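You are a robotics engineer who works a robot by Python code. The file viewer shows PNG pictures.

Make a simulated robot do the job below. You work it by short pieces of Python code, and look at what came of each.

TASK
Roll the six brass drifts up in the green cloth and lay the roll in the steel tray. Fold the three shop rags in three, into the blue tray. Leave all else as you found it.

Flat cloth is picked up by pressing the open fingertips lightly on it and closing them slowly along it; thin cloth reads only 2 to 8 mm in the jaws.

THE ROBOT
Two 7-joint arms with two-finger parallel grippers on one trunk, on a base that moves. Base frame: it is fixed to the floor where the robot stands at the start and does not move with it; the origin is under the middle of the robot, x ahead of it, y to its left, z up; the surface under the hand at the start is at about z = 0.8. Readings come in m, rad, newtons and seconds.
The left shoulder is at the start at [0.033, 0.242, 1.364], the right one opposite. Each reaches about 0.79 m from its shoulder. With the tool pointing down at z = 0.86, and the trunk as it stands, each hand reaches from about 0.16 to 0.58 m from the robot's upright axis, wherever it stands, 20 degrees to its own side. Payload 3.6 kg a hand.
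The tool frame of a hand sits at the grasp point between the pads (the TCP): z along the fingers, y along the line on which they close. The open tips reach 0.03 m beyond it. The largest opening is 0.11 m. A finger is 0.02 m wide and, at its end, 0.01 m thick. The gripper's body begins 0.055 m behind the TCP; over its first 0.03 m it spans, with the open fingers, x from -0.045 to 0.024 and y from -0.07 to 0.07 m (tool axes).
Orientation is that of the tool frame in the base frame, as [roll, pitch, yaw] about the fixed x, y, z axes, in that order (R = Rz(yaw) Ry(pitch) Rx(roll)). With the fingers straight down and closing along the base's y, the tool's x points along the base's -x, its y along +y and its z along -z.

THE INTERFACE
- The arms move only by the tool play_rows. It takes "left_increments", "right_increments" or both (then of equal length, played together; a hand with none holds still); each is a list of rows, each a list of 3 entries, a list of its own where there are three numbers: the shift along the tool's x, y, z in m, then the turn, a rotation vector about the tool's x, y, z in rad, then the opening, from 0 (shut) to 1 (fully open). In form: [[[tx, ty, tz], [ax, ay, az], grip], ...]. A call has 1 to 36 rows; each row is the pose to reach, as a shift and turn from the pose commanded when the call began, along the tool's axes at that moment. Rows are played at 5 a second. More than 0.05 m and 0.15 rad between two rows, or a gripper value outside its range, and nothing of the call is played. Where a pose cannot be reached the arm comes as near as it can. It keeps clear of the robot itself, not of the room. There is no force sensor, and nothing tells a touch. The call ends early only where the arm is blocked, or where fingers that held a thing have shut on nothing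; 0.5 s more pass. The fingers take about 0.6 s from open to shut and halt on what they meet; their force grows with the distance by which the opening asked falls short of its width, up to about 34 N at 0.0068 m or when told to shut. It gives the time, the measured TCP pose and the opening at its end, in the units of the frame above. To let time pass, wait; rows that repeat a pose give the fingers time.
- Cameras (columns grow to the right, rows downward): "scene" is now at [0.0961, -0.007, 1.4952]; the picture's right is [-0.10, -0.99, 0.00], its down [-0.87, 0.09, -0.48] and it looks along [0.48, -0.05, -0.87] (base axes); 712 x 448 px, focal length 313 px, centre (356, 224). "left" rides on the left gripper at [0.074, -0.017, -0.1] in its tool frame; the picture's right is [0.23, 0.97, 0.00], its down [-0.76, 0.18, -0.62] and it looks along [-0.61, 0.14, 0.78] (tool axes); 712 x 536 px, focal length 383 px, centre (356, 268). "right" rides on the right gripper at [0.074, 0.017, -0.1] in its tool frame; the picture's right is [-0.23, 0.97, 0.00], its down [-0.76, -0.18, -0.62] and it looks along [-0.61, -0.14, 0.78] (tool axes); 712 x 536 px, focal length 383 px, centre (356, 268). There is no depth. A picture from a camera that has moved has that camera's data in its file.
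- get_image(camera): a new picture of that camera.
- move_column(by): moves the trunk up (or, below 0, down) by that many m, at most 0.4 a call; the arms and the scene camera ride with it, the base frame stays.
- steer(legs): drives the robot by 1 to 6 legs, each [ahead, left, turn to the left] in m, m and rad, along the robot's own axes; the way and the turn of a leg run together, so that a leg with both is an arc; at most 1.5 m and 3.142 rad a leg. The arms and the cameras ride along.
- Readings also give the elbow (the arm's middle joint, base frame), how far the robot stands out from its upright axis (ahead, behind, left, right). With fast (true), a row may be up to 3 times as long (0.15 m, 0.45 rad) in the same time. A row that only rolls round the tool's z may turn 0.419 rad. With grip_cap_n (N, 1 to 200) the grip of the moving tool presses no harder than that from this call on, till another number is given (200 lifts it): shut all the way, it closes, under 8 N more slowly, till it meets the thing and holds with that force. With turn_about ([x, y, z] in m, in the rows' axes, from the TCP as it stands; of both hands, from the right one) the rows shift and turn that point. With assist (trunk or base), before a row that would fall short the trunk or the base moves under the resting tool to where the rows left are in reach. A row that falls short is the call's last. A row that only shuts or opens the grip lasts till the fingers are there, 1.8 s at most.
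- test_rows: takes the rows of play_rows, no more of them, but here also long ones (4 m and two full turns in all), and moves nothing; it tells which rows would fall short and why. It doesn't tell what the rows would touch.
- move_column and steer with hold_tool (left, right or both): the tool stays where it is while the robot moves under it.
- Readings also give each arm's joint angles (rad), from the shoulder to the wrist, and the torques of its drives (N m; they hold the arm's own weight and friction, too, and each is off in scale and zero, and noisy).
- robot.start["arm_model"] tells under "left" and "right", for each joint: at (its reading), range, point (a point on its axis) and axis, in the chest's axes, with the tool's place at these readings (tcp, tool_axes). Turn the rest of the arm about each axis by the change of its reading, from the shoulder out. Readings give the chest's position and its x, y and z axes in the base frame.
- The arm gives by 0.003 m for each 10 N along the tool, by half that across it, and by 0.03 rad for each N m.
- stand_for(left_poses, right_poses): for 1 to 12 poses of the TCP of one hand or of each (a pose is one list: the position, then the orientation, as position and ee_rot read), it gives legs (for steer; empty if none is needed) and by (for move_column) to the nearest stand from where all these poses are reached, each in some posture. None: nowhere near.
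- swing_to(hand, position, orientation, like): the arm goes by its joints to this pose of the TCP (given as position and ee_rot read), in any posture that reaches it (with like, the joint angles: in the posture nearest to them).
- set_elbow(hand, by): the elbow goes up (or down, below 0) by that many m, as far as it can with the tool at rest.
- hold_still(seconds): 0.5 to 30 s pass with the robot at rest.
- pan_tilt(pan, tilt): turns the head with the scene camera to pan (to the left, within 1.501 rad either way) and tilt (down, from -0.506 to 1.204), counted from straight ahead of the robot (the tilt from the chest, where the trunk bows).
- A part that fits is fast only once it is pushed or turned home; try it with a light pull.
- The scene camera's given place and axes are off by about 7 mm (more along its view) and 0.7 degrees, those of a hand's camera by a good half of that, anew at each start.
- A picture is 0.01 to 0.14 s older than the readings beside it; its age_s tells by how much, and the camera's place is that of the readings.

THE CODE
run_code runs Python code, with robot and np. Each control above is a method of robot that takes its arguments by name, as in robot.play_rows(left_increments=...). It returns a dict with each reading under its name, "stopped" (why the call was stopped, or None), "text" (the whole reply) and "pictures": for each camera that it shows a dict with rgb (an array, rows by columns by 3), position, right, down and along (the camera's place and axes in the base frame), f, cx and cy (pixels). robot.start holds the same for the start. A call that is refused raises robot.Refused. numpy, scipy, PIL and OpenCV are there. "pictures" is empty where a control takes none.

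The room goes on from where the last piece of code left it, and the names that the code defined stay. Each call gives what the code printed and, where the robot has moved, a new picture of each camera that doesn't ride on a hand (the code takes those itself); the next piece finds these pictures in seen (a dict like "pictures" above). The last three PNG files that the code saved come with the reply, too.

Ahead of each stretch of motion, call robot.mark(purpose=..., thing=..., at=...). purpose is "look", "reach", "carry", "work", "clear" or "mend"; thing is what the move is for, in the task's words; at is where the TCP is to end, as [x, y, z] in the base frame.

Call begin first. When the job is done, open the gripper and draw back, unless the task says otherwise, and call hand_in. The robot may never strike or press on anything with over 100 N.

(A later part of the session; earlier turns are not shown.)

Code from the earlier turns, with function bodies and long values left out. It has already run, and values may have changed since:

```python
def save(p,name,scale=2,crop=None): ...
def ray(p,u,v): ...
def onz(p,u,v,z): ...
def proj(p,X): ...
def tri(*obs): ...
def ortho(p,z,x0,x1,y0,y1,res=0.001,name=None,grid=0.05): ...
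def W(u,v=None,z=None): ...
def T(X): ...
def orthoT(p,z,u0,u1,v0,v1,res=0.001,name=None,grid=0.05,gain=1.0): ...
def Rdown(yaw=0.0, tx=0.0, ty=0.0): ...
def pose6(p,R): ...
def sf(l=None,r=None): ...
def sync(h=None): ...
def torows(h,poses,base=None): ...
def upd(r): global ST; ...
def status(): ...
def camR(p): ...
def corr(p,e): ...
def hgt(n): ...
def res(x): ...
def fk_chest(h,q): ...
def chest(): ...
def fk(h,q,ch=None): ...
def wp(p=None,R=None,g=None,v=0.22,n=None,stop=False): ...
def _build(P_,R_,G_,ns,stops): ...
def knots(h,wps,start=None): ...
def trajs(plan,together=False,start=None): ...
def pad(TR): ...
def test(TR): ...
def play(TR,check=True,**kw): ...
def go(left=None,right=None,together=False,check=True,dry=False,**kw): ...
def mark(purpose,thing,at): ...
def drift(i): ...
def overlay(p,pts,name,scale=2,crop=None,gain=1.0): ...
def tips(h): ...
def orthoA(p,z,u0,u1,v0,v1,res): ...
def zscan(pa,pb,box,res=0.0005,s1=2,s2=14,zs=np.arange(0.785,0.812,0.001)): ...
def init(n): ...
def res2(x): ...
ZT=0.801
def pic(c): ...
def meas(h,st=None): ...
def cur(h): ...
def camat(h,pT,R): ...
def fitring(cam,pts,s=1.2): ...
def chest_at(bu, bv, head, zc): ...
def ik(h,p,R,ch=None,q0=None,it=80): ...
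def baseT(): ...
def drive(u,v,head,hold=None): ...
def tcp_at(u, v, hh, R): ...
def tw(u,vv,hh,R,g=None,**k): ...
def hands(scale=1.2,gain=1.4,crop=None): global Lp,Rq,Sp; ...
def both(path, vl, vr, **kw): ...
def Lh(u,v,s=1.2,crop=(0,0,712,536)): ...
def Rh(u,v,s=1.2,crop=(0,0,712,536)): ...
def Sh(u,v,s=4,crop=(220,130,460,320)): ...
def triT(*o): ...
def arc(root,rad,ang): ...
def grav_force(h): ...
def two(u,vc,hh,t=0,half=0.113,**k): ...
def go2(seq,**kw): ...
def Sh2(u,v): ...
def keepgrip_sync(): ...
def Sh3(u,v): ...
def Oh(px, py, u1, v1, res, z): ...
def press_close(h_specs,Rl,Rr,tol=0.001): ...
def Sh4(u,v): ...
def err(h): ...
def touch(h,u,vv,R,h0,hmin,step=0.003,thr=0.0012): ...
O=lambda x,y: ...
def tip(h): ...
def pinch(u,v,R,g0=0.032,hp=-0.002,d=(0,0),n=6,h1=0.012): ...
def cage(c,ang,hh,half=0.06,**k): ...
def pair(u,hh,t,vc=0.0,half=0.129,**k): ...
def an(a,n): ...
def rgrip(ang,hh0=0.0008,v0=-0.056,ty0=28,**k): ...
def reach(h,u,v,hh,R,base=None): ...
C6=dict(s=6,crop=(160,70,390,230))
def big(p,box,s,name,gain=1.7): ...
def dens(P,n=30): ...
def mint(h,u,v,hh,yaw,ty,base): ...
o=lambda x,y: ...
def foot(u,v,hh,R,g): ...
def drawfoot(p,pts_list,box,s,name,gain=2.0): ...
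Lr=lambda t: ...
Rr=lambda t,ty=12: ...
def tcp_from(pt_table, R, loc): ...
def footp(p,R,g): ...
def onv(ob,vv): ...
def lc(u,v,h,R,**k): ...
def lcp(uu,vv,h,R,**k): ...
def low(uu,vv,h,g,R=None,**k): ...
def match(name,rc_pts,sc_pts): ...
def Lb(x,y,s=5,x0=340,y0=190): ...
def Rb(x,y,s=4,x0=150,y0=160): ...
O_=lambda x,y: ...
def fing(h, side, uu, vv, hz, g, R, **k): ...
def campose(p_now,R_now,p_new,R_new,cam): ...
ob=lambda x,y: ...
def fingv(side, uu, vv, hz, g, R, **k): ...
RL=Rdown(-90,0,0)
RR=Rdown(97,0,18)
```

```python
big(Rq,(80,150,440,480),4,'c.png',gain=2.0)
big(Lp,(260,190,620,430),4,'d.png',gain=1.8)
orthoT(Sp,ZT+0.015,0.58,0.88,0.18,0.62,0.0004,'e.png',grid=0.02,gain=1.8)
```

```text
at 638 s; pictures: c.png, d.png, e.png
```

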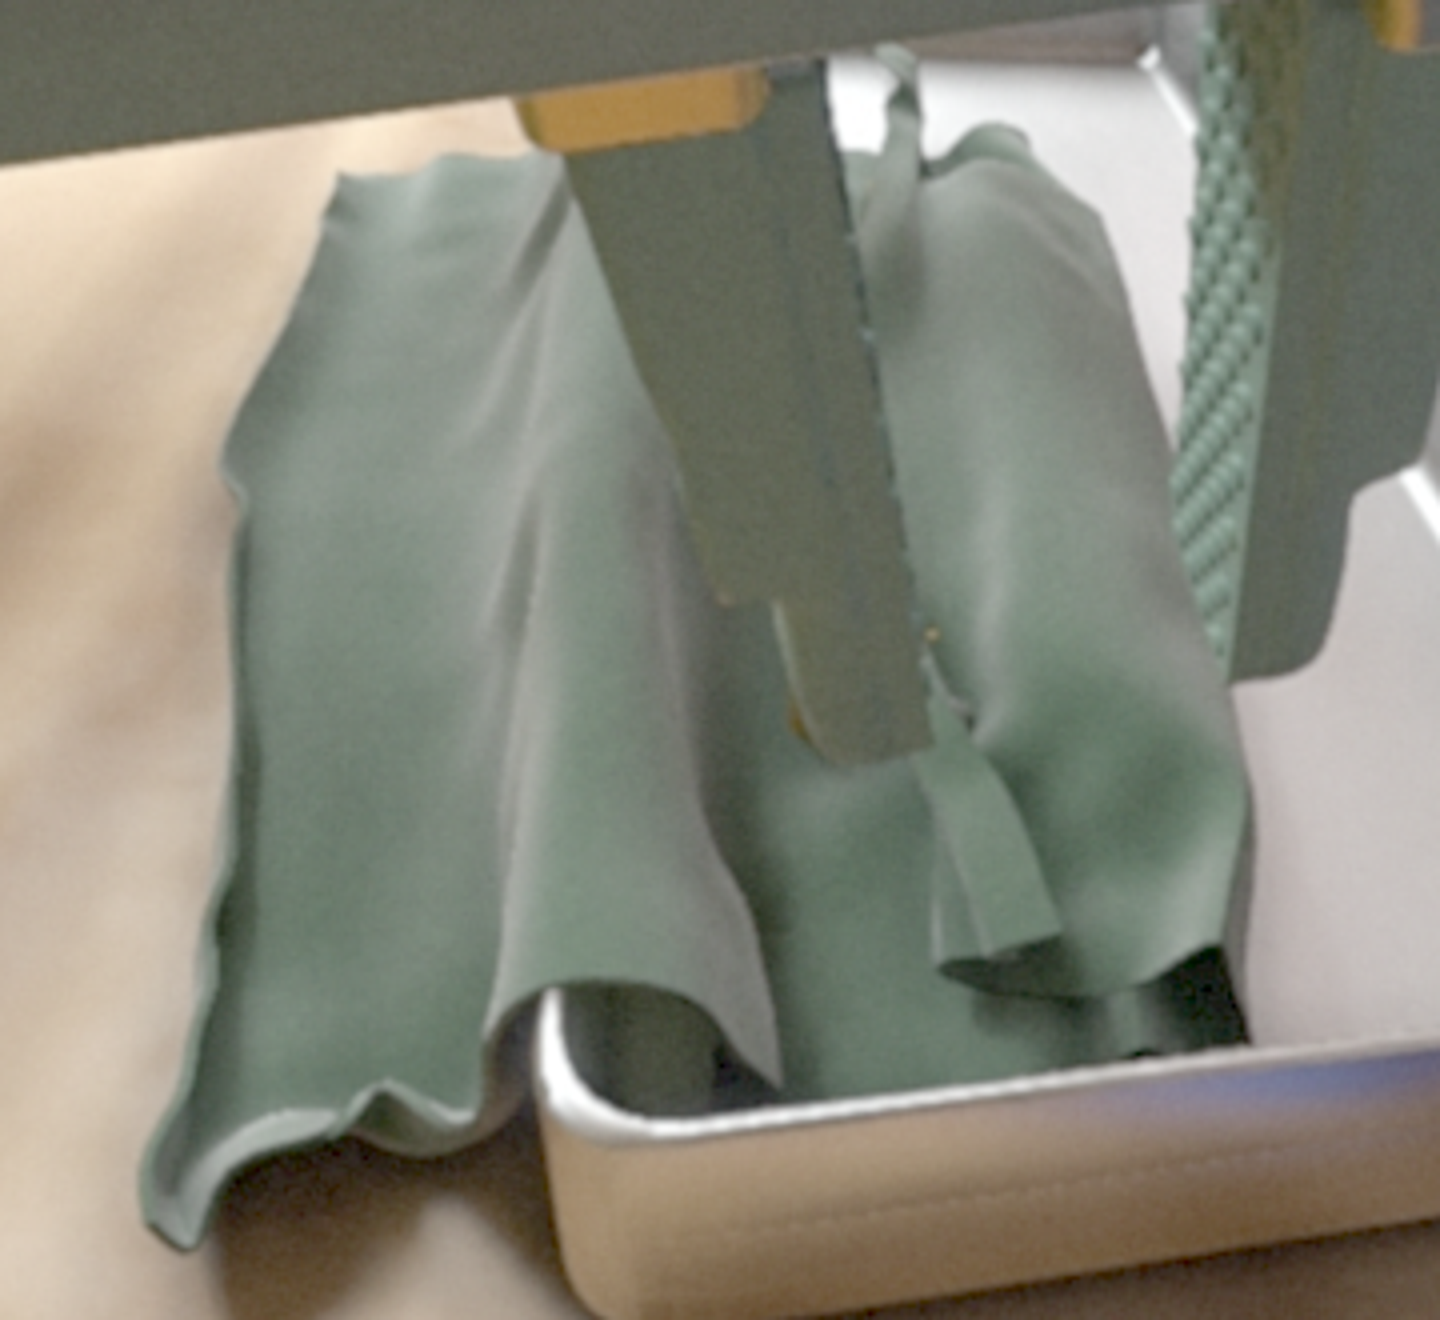

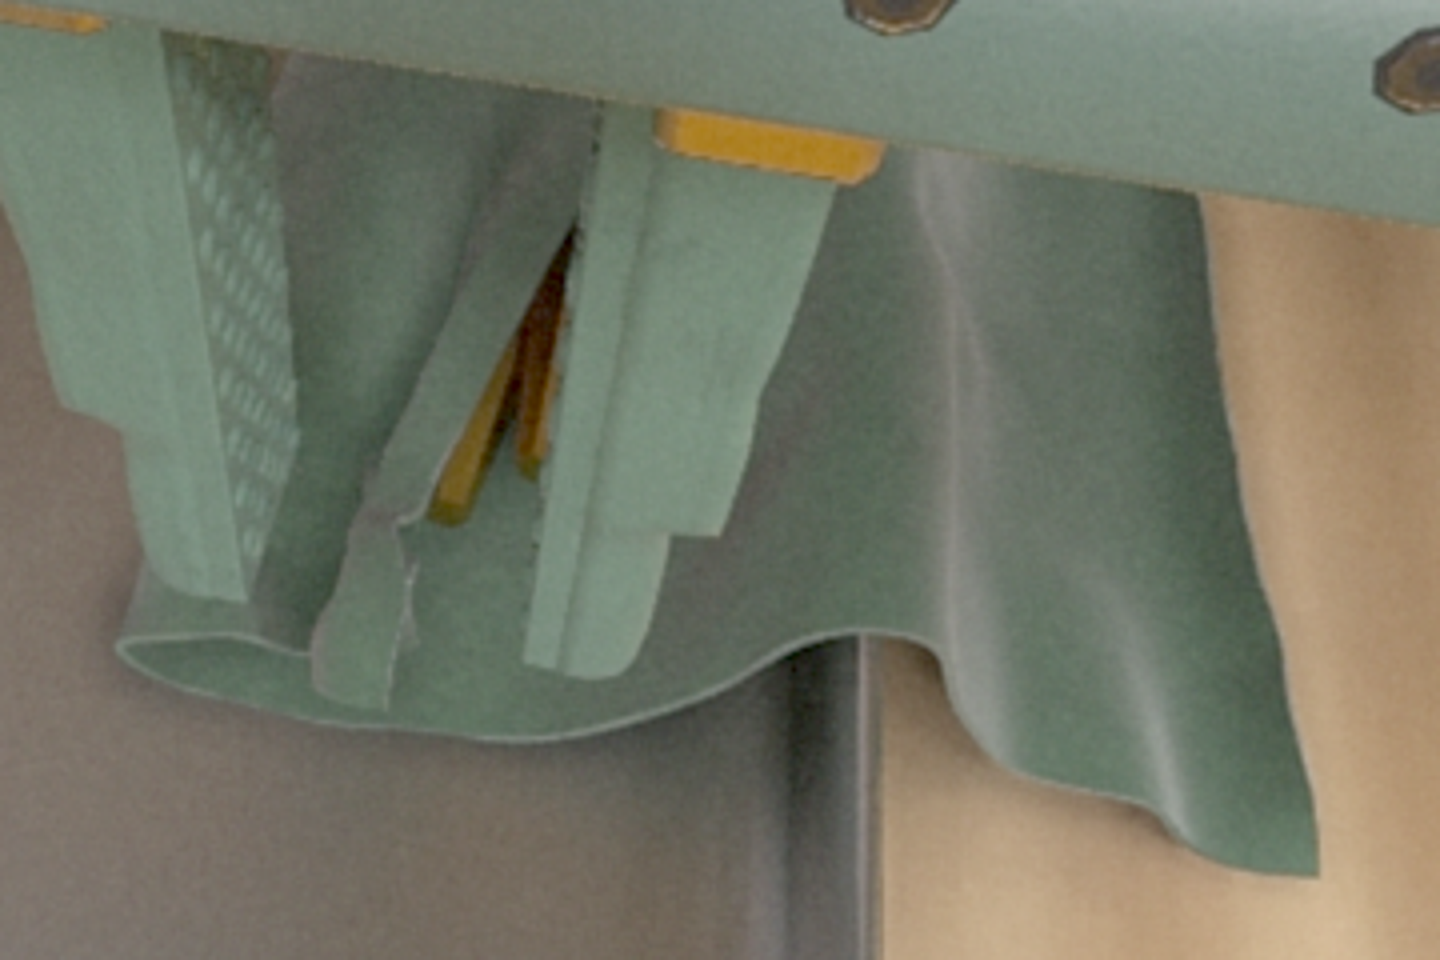

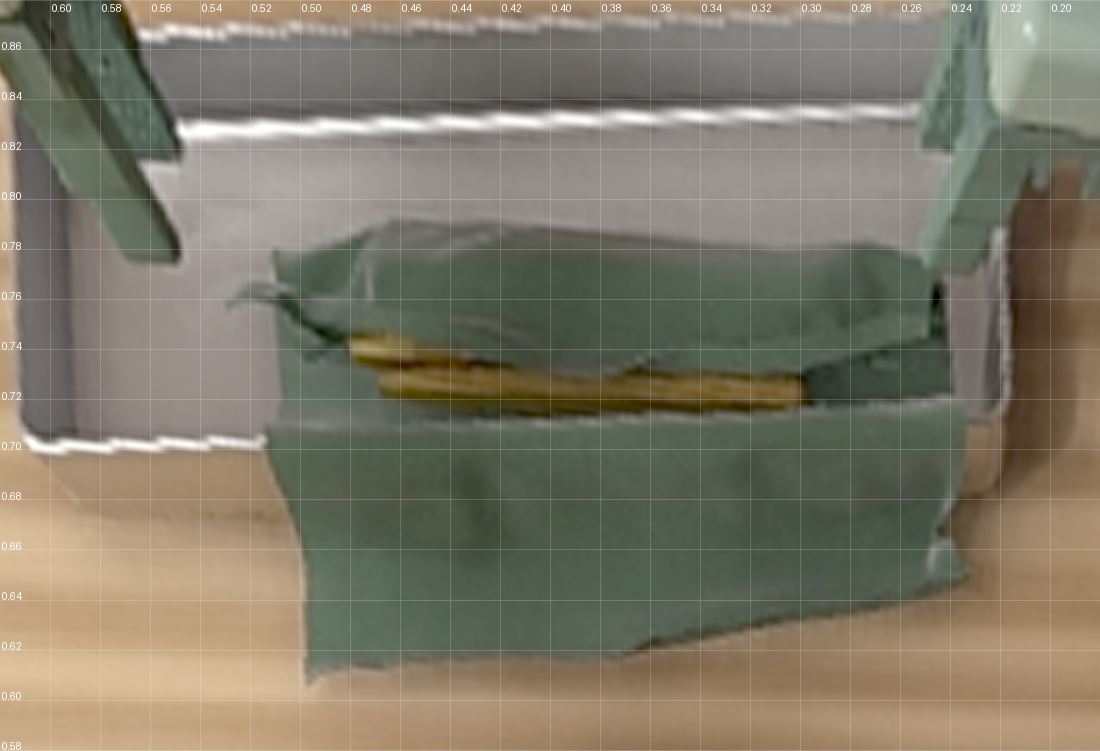

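```python
def Bg(p,x,y,box,s): return (p,712-(box[0]+x/s),536-(box[1]+y/s))
bR=(80,150,440,480); bL=(260,190,620,430)
cR=lambda x,y:Bg(Rq,x,y,bR,4); cL=lambda x,y:Bg(Lp,x,y,bL,4)
print('L corner',triT(cL(388,708),Sh(303,535,**C6)))
print('L lip kink',triT(cL(402,522),Sh(358,512,**C6),cR(900,95)))
print('L low pt',triT(cL(415,645),Sh(390,572,**C6)))
print('L far fold',triT(cL(118,648),Sh(360,482,**C6)))
print('L drift2 tip',triT(cL(448,515),Sh(438,560,**C6)))
print('L drift1 tip',triT(cL(532,470),Sh(468,588,**C6)))
print('tail L corner',triT(cL(1318,877),Sh(352,892,**C6),cR(340,172)))
print('tail R corner',triT(cR(190,1248),Sh(1160,712,**C6)))
print('R corner',triT(cR(1060,935),Sh(1083,470,**C6)))
print('R curl',triT(cR(935,968),Sh(1085,497,**C6)))
print('R far fold',triT(cR(1220,945),Sh(1095,445,**C6)))
for nm,o in (('R corner',cR(1060,935)),('R crease2',cR(990,960)),('R curl',cR(935,968)),('R low',cR(1100,995)),('R far',cR(1220,945))):
    for vv in (0.245,0.252):
        print(nm,vv,np.round(onv(o[0],o[1],o[2],vv),4))
```

```text
L corner (array([0.7429, 0.5216, 0.0302]), [1.2, 0.3])
L lip kink (array([0.7474, 0.4989, 0.0325]), [2.9, 1.6, 3.0])
L low pt (array([0.7436, 0.5007, 0.0063]), [1.2, 0.3])
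L far fold (array([0.7837, 0.5132, 0.0107]), [0.6, 0.2])
L drift2 tip (array([0.7427, 0.4816, 0.0118]), [0.9, 0.3])
L drift1 tip (array([0.7312, 0.4704, 0.0101]), [0.2, 0.1])
tail L corner (array([0.6162, 0.5039, 0.0012]), [2.5, 0.4, 1.4])
tail R corner (array([0.6545, 0.2327, 0.0084]), [2.9, 0.5])
R corner (array([0.7473, 0.2496, 0.0273]), [0.1, 0.0])
R curl (array([0.7336, 0.2489, 0.0265]), [3.5, 0.7])
R far fold (array([0.7644, 0.2456, 0.0248]), [5.0, 1.1])
Traceback (most recent call last):
  File "code225", line 17, in <module>
    print(nm,vv,np.round(onv(o[0],o[1],o[2],vv),4))
                         ~~~^^^^^^^^^^^^^^^^^^^
TypeError: onv() takes 2 positional arguments but 4 were given
at 638 s; pictures: none, as the robot has not moved
```

```python
RL=Rdown(-90,0,0); RR=Rdown(91,-6,14)
print(reach('right',0.74,0.266,0.015,RR)[1])
mark('mend','green cloth',(0.745,0.508,0.85))
go2([(tw(0.745,0.508,0.045,RL,g=0.028,v=0.12),tw(0.738,0.263,0.045,RR,g=0.032,v=0.12)),
     (tw(0.745,0.508,0.016,RL,n=3,stop=True),tw(0.739,0.266,0.0135,RR,n=3,stop=True)),
     (tw(0.747,0.508,0.016,RL,g=0.004,n=5),tw(0.741,0.266,0.0135,RR,g=0.004,n=5)),
     (tw(0.747,0.508,0.016,RL,g=0,n=2,stop=True),tw(0.741,0.266,0.0135,RR,g=0,n=2,stop=True))])
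status(); hands()
overlay(Sp,[],'b.png',6,crop=(160,70,390,230),gain=1.8)
```

```text
1.8463276856167863e-05
left T [0.7476 0.5081 0.8482] open 0.002 err [0.6 0.1 0.2] ang 0.003 q [1.012, 0.284, -0.639, 0.984, 1.342, -2.047, -0.552]
right T [0.7387 0.2582 0.8473] open 0.0074 err [ 0.7 -0.6  0.5] ang 0.007 q [1.222, 0.108, -1.279, 0.925, 1.581, -1.447, -0.443]
base T [0.148 0.275] head -0.4 chest [0.196 0.278 1.213] t 642.5
at 643 s; pictures: scene, h.png, b.png
```

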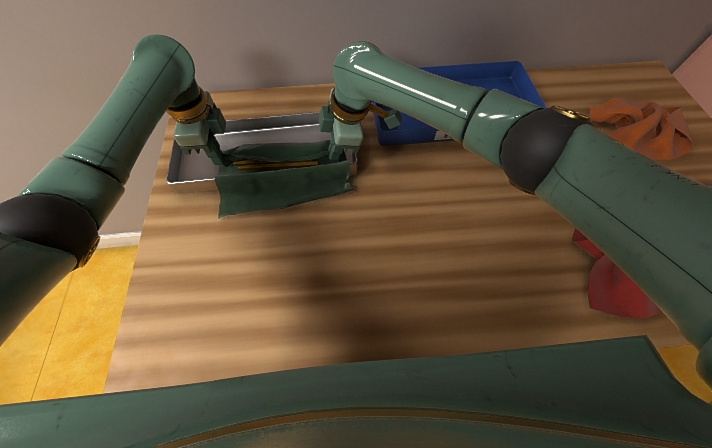

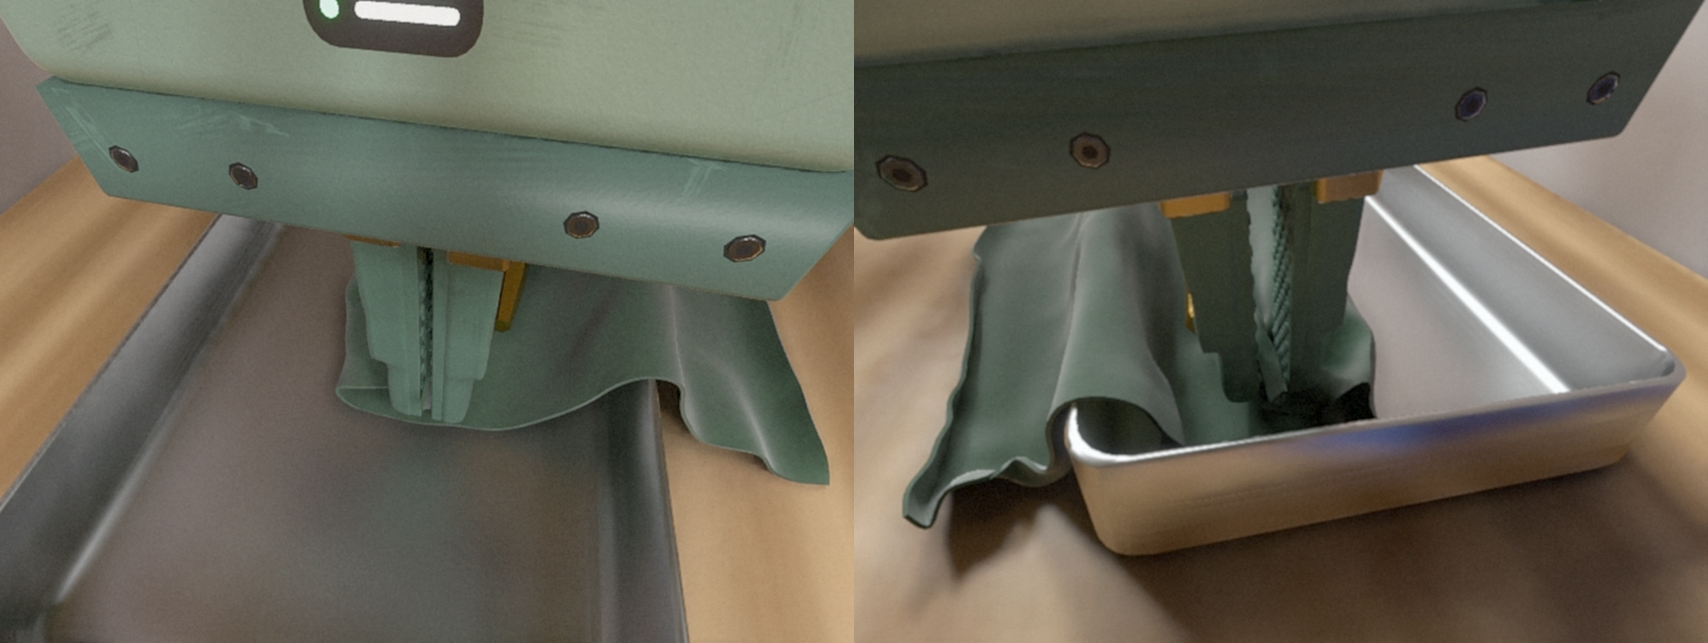

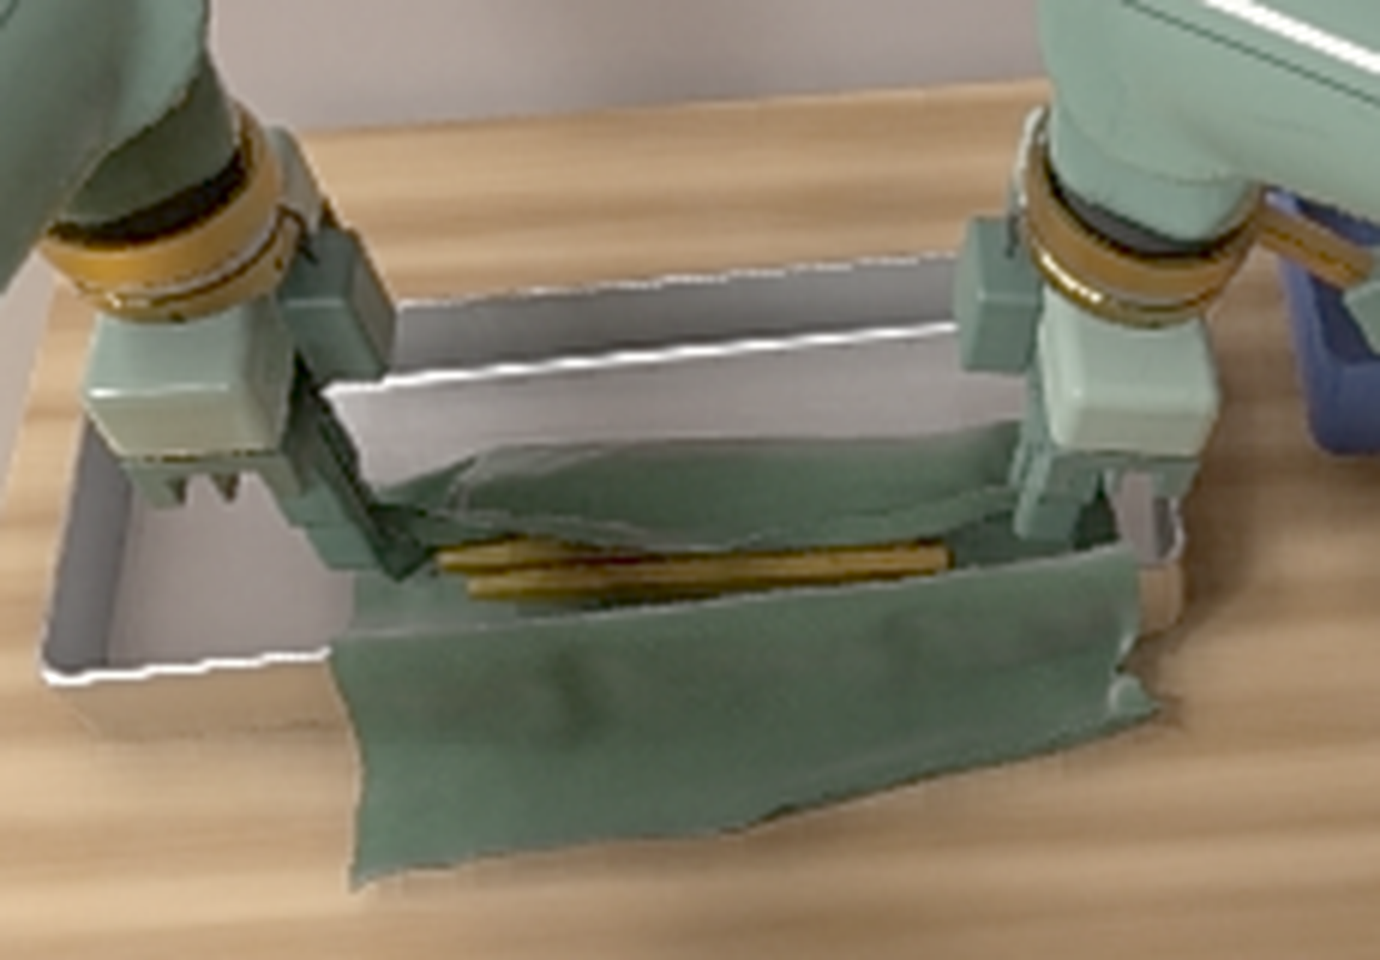

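```python
mark('work','green cloth',(0.765,0.51,0.882))
go2([(tw(0.754,0.509,0.034,RL,v=0.06),tw(0.747,0.266,0.033,RR,v=0.06)),
     (tw(0.764,0.510,0.05,RL,v=0.06,stop=True),tw(0.756,0.265,0.05,Rdown(91,-7,14),v=0.06,stop=True))])
status(); hands()
overlay(Sp,[],'b.png',6,crop=(160,70,390,230),gain=1.8)
```

```text
left T [0.7641 0.5102 0.882 ] open 0.002 err [0.1 0.2 0. ] ang 0.003 q [1.096, 0.265, -0.623, 0.923, 1.381, -2.114, -0.543]
right T [0.7526 0.2577 0.8833] open 0.0074 err [ 0.1 -0.1  0. ] ang 0.008 q [1.283, 0.103, -1.251, 0.918, 1.628, -1.517, -0.426]
base T [0.148 0.275] head -0.4 chest [0.196 0.278 1.213] t 644.5
at 645 s; pictures: scene, h.png, b.png
```

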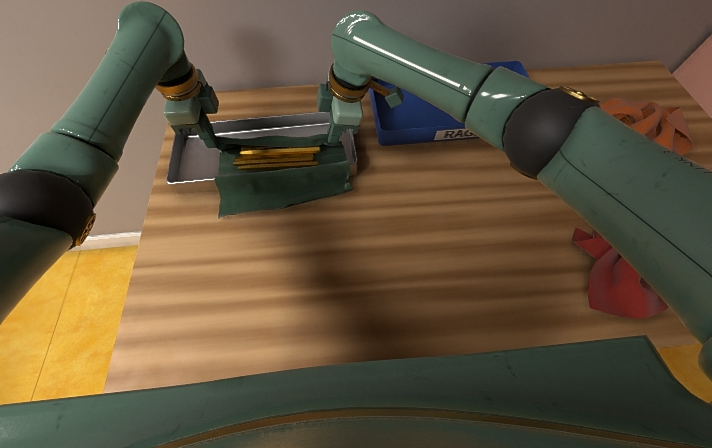

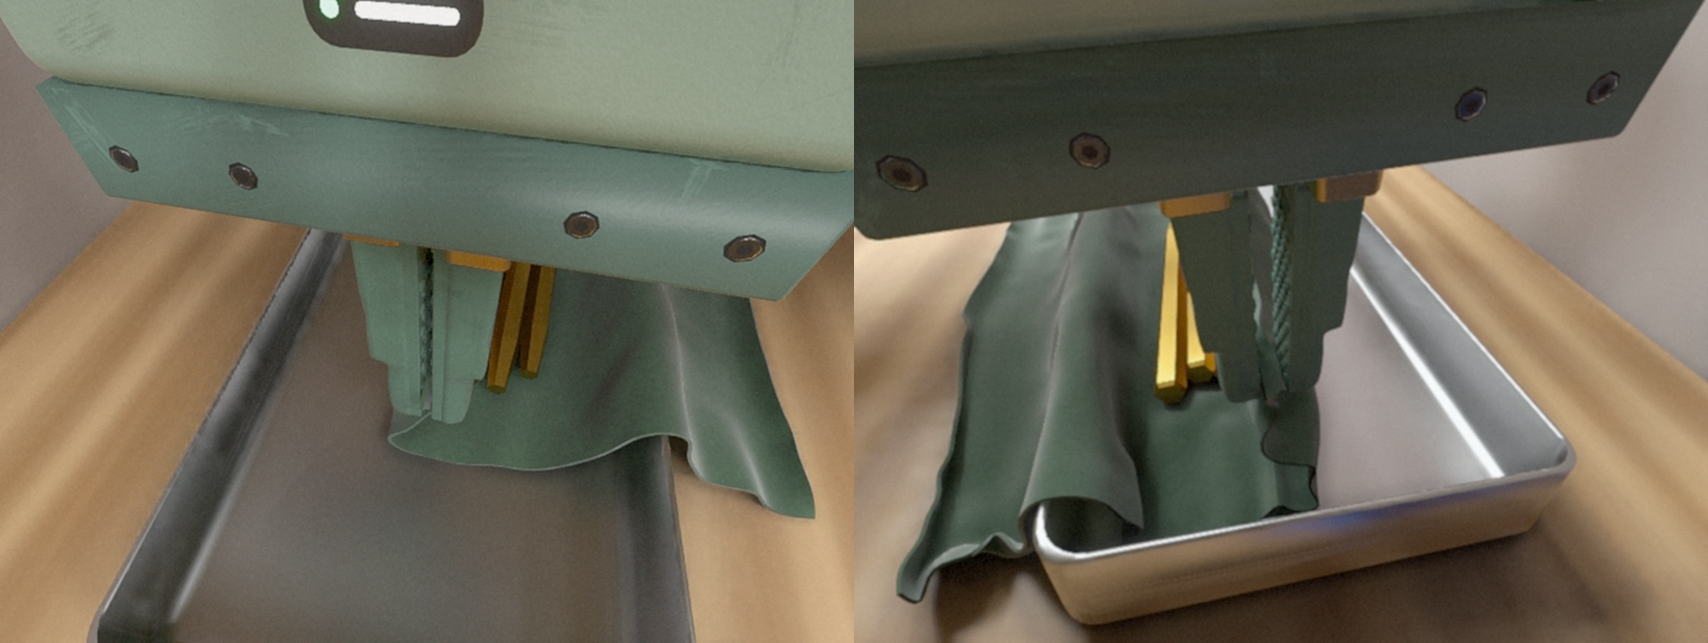

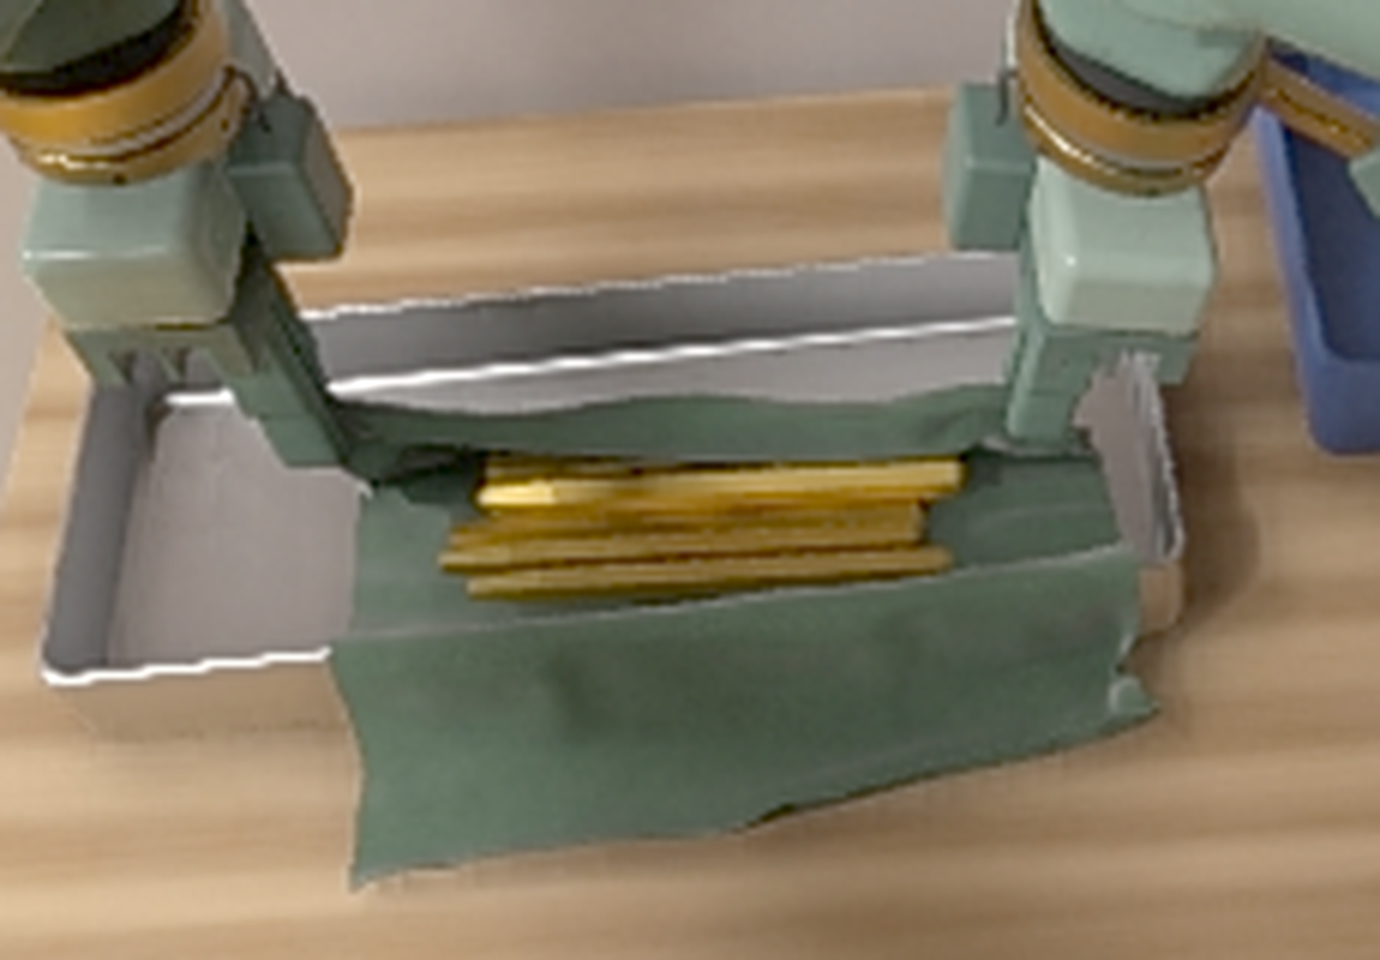

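```python
mark('work','six brass drifts',(0.73,0.51,0.91))
go2([(tw(0.750,0.511,0.067,RL,v=0.04),tw(0.744,0.264,0.073,Rdown(91,-7,14),v=0.04)),
     (tw(0.731,0.511,0.077,RL,v=0.04,stop=True),tw(0.726,0.263,0.084,Rdown(91,-7,14),v=0.04,stop=True))])
status(); hands()
overlay(Sp,[],'b.png',6,crop=(160,70,390,230),gain=1.8)
```

```text
left T [0.7315 0.511  0.909 ] open 0.002 err [ 0.5 -0.   0. ] ang 0.002 q [1.014, 0.354, -0.604, 1.22, 1.581, -2.354, -0.281]
right T [0.7223 0.2562 0.9174] open 0.0074 err [-0.1  0.4  0.1] ang 0.005 q [1.312, 0.222, -1.293, 1.204, 1.688, -1.6, -0.216]
base T [0.148 0.275] head -0.4 chest [0.196 0.278 1.214] t 646.4
at 646 s; pictures: scene, h.png, b.png
```

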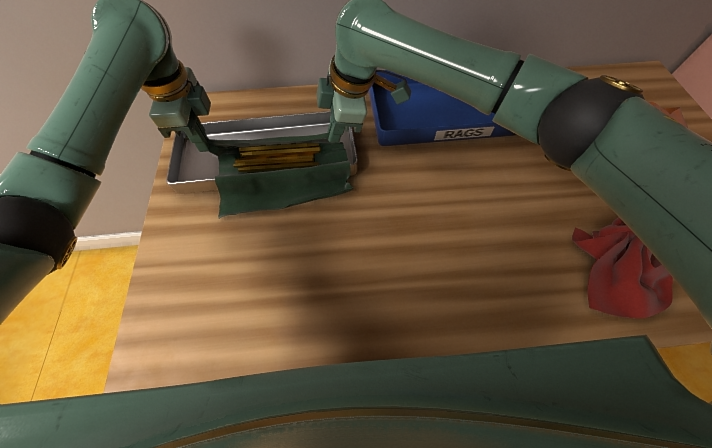

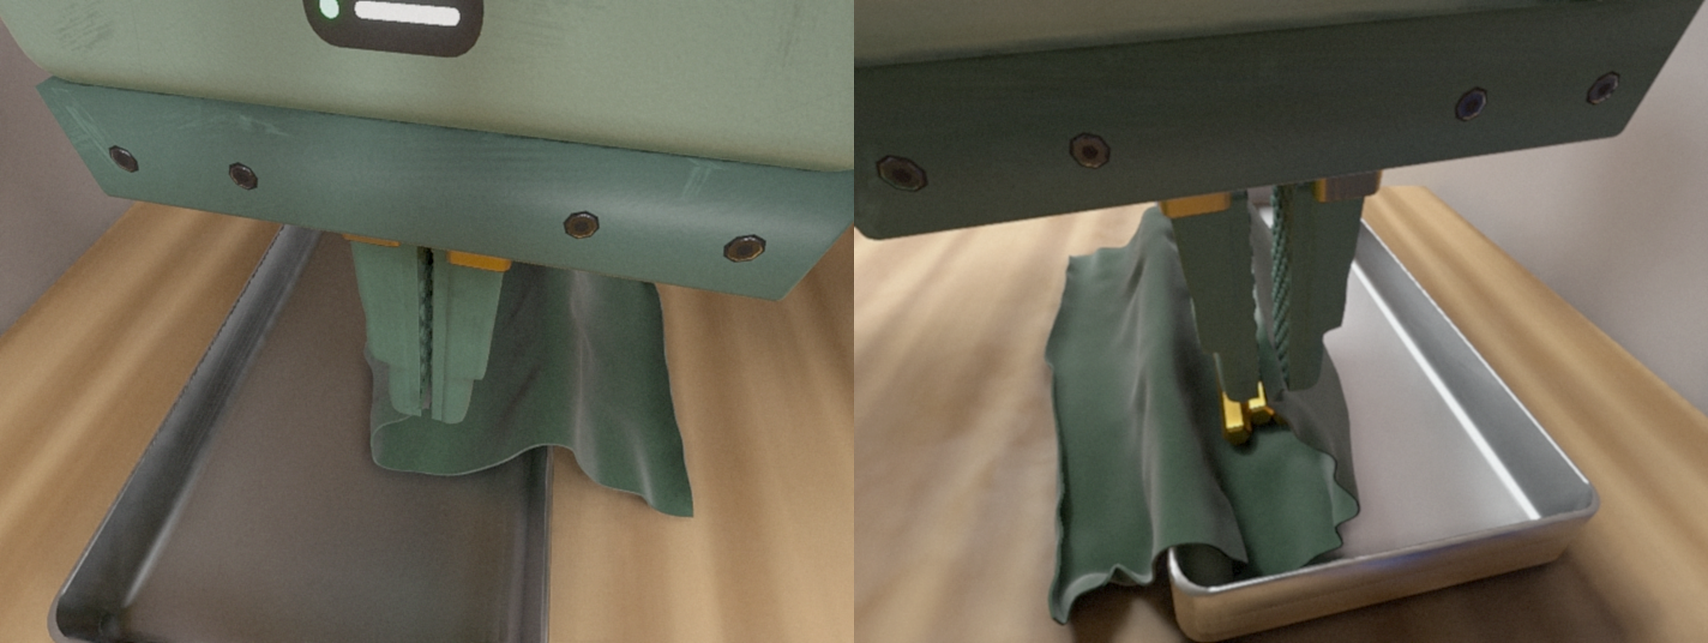

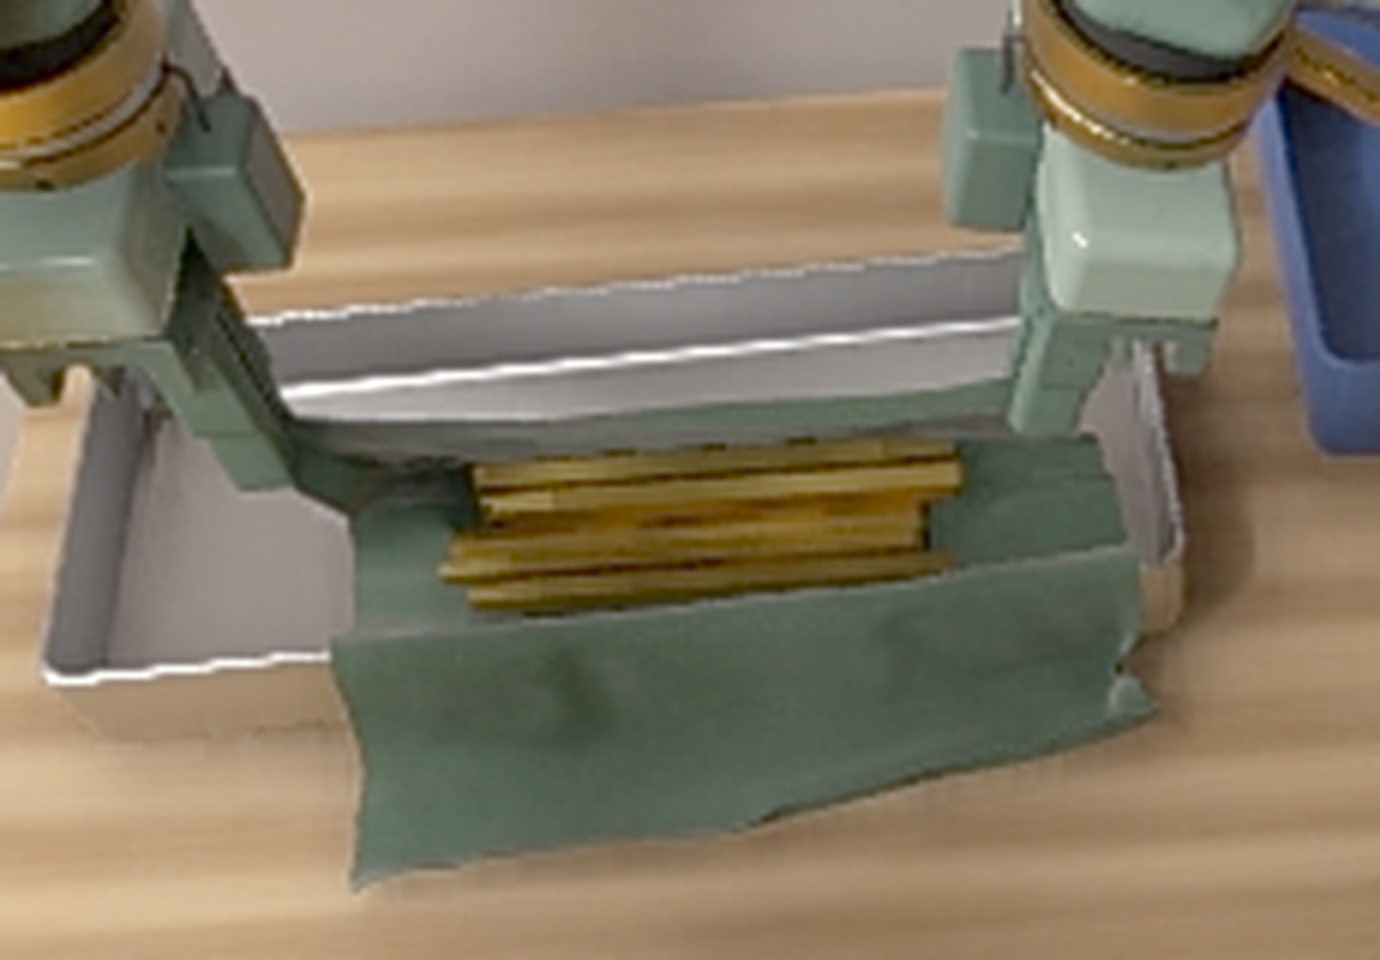

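```python
mark('work','six brass drifts',(0.718,0.51,0.921))
go2([(tw(0.719,0.511,0.089,RL,v=0.03,stop=True),tw(0.714,0.263,0.096,Rdown(91,-7,14),v=0.03,stop=True))])
status(); hands()
overlay(Sp,[],'b.png',6,crop=(160,70,390,230),gain=1.8)
```

```text
left T [0.7199 0.5112 0.9203] open 0.002 err [ 0.9  0.2 -0.7] ang 0.002 q [1.004, 0.391, -0.618, 1.311, 1.679, -2.428, -0.178]
right T [0.7107 0.2556 0.9289] open 0.0074 err [ 0.3 -0.1 -0.4] ang 0.008 q [1.323, 0.255, -1.3, 1.292, 1.707, -1.63, -0.148]
base T [0.148 0.275] head -0.4 chest [0.196 0.278 1.214] t 647.4
at 648 s; pictures: scene, h.png, b.png
```

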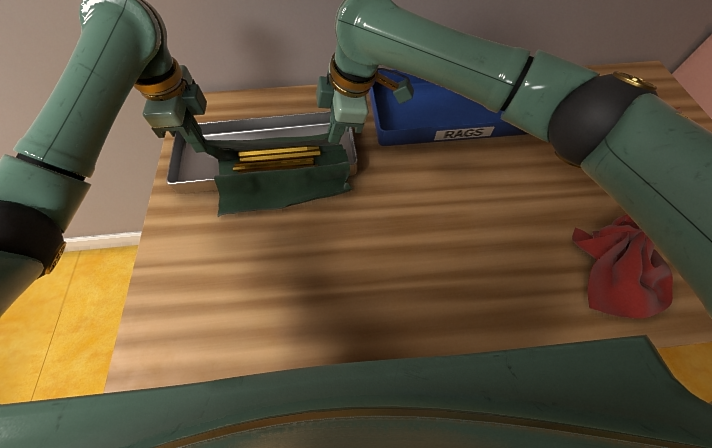

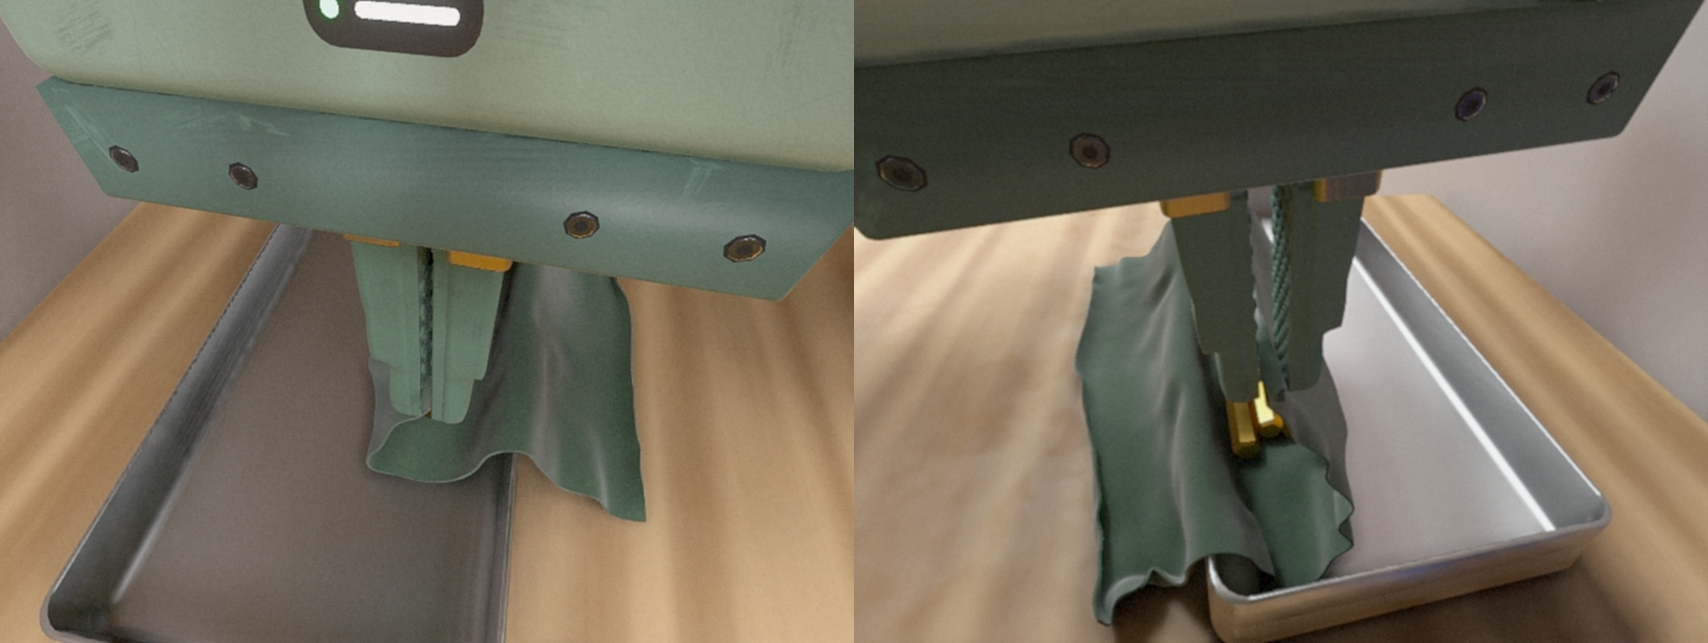

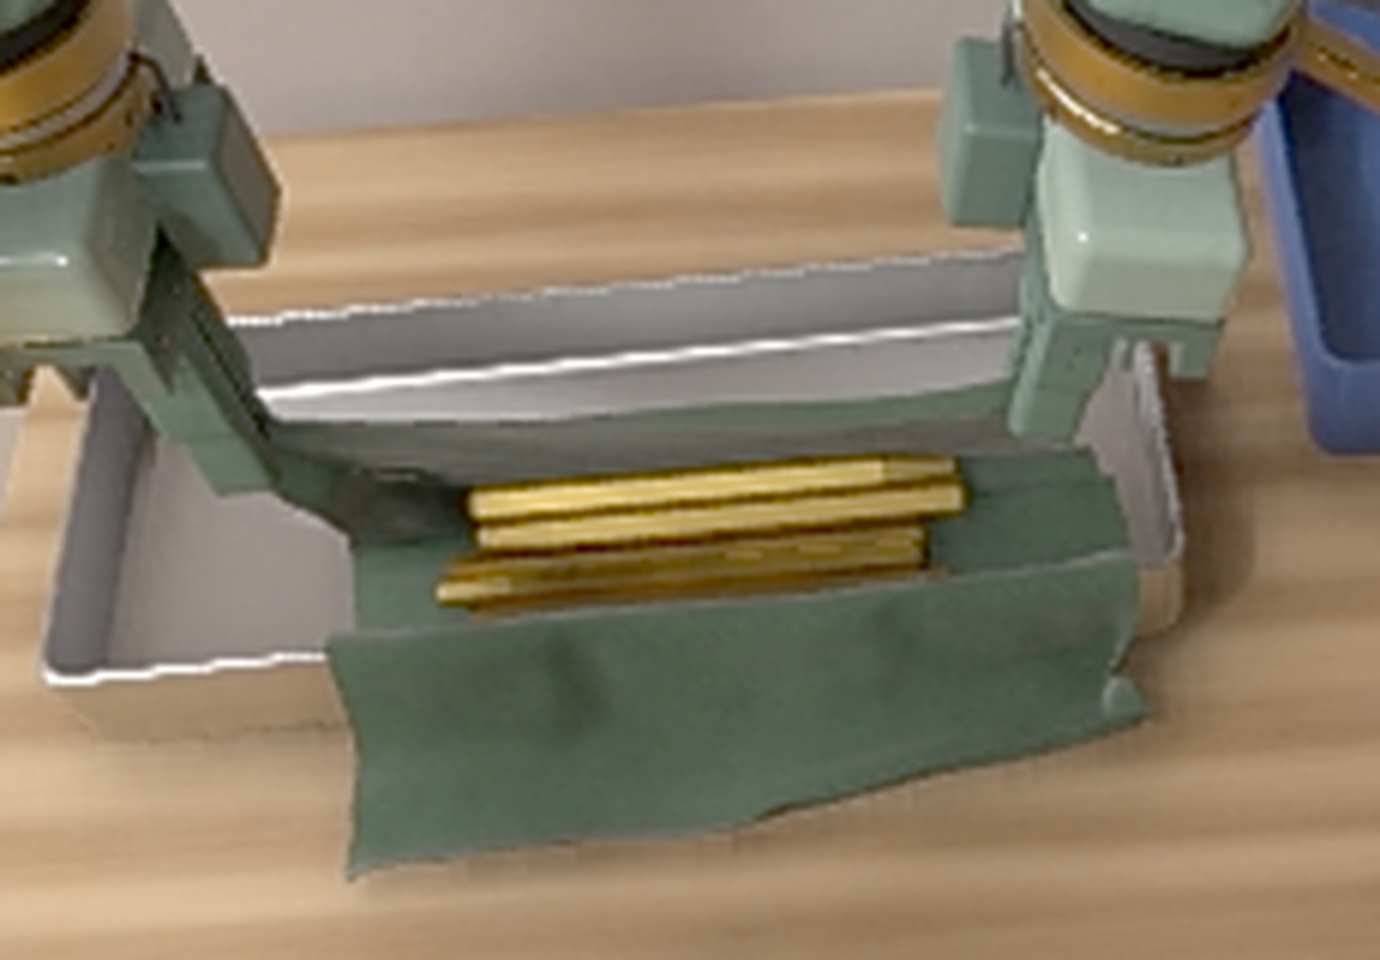

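```python
bR=(220,260,460,520)
big(Rq,bR,5,'c.png',gain=2.0)
big(Lp,(260,280,580,460),4.5,'d.png',gain=1.8)
orthoT(Sp,ZT+0.015,0.58,0.88,0.18,0.62,0.0004,'e.png',grid=0.02,gain=1.8)
```

```text
at 648 s; pictures: c.png, d.png, e.png
```

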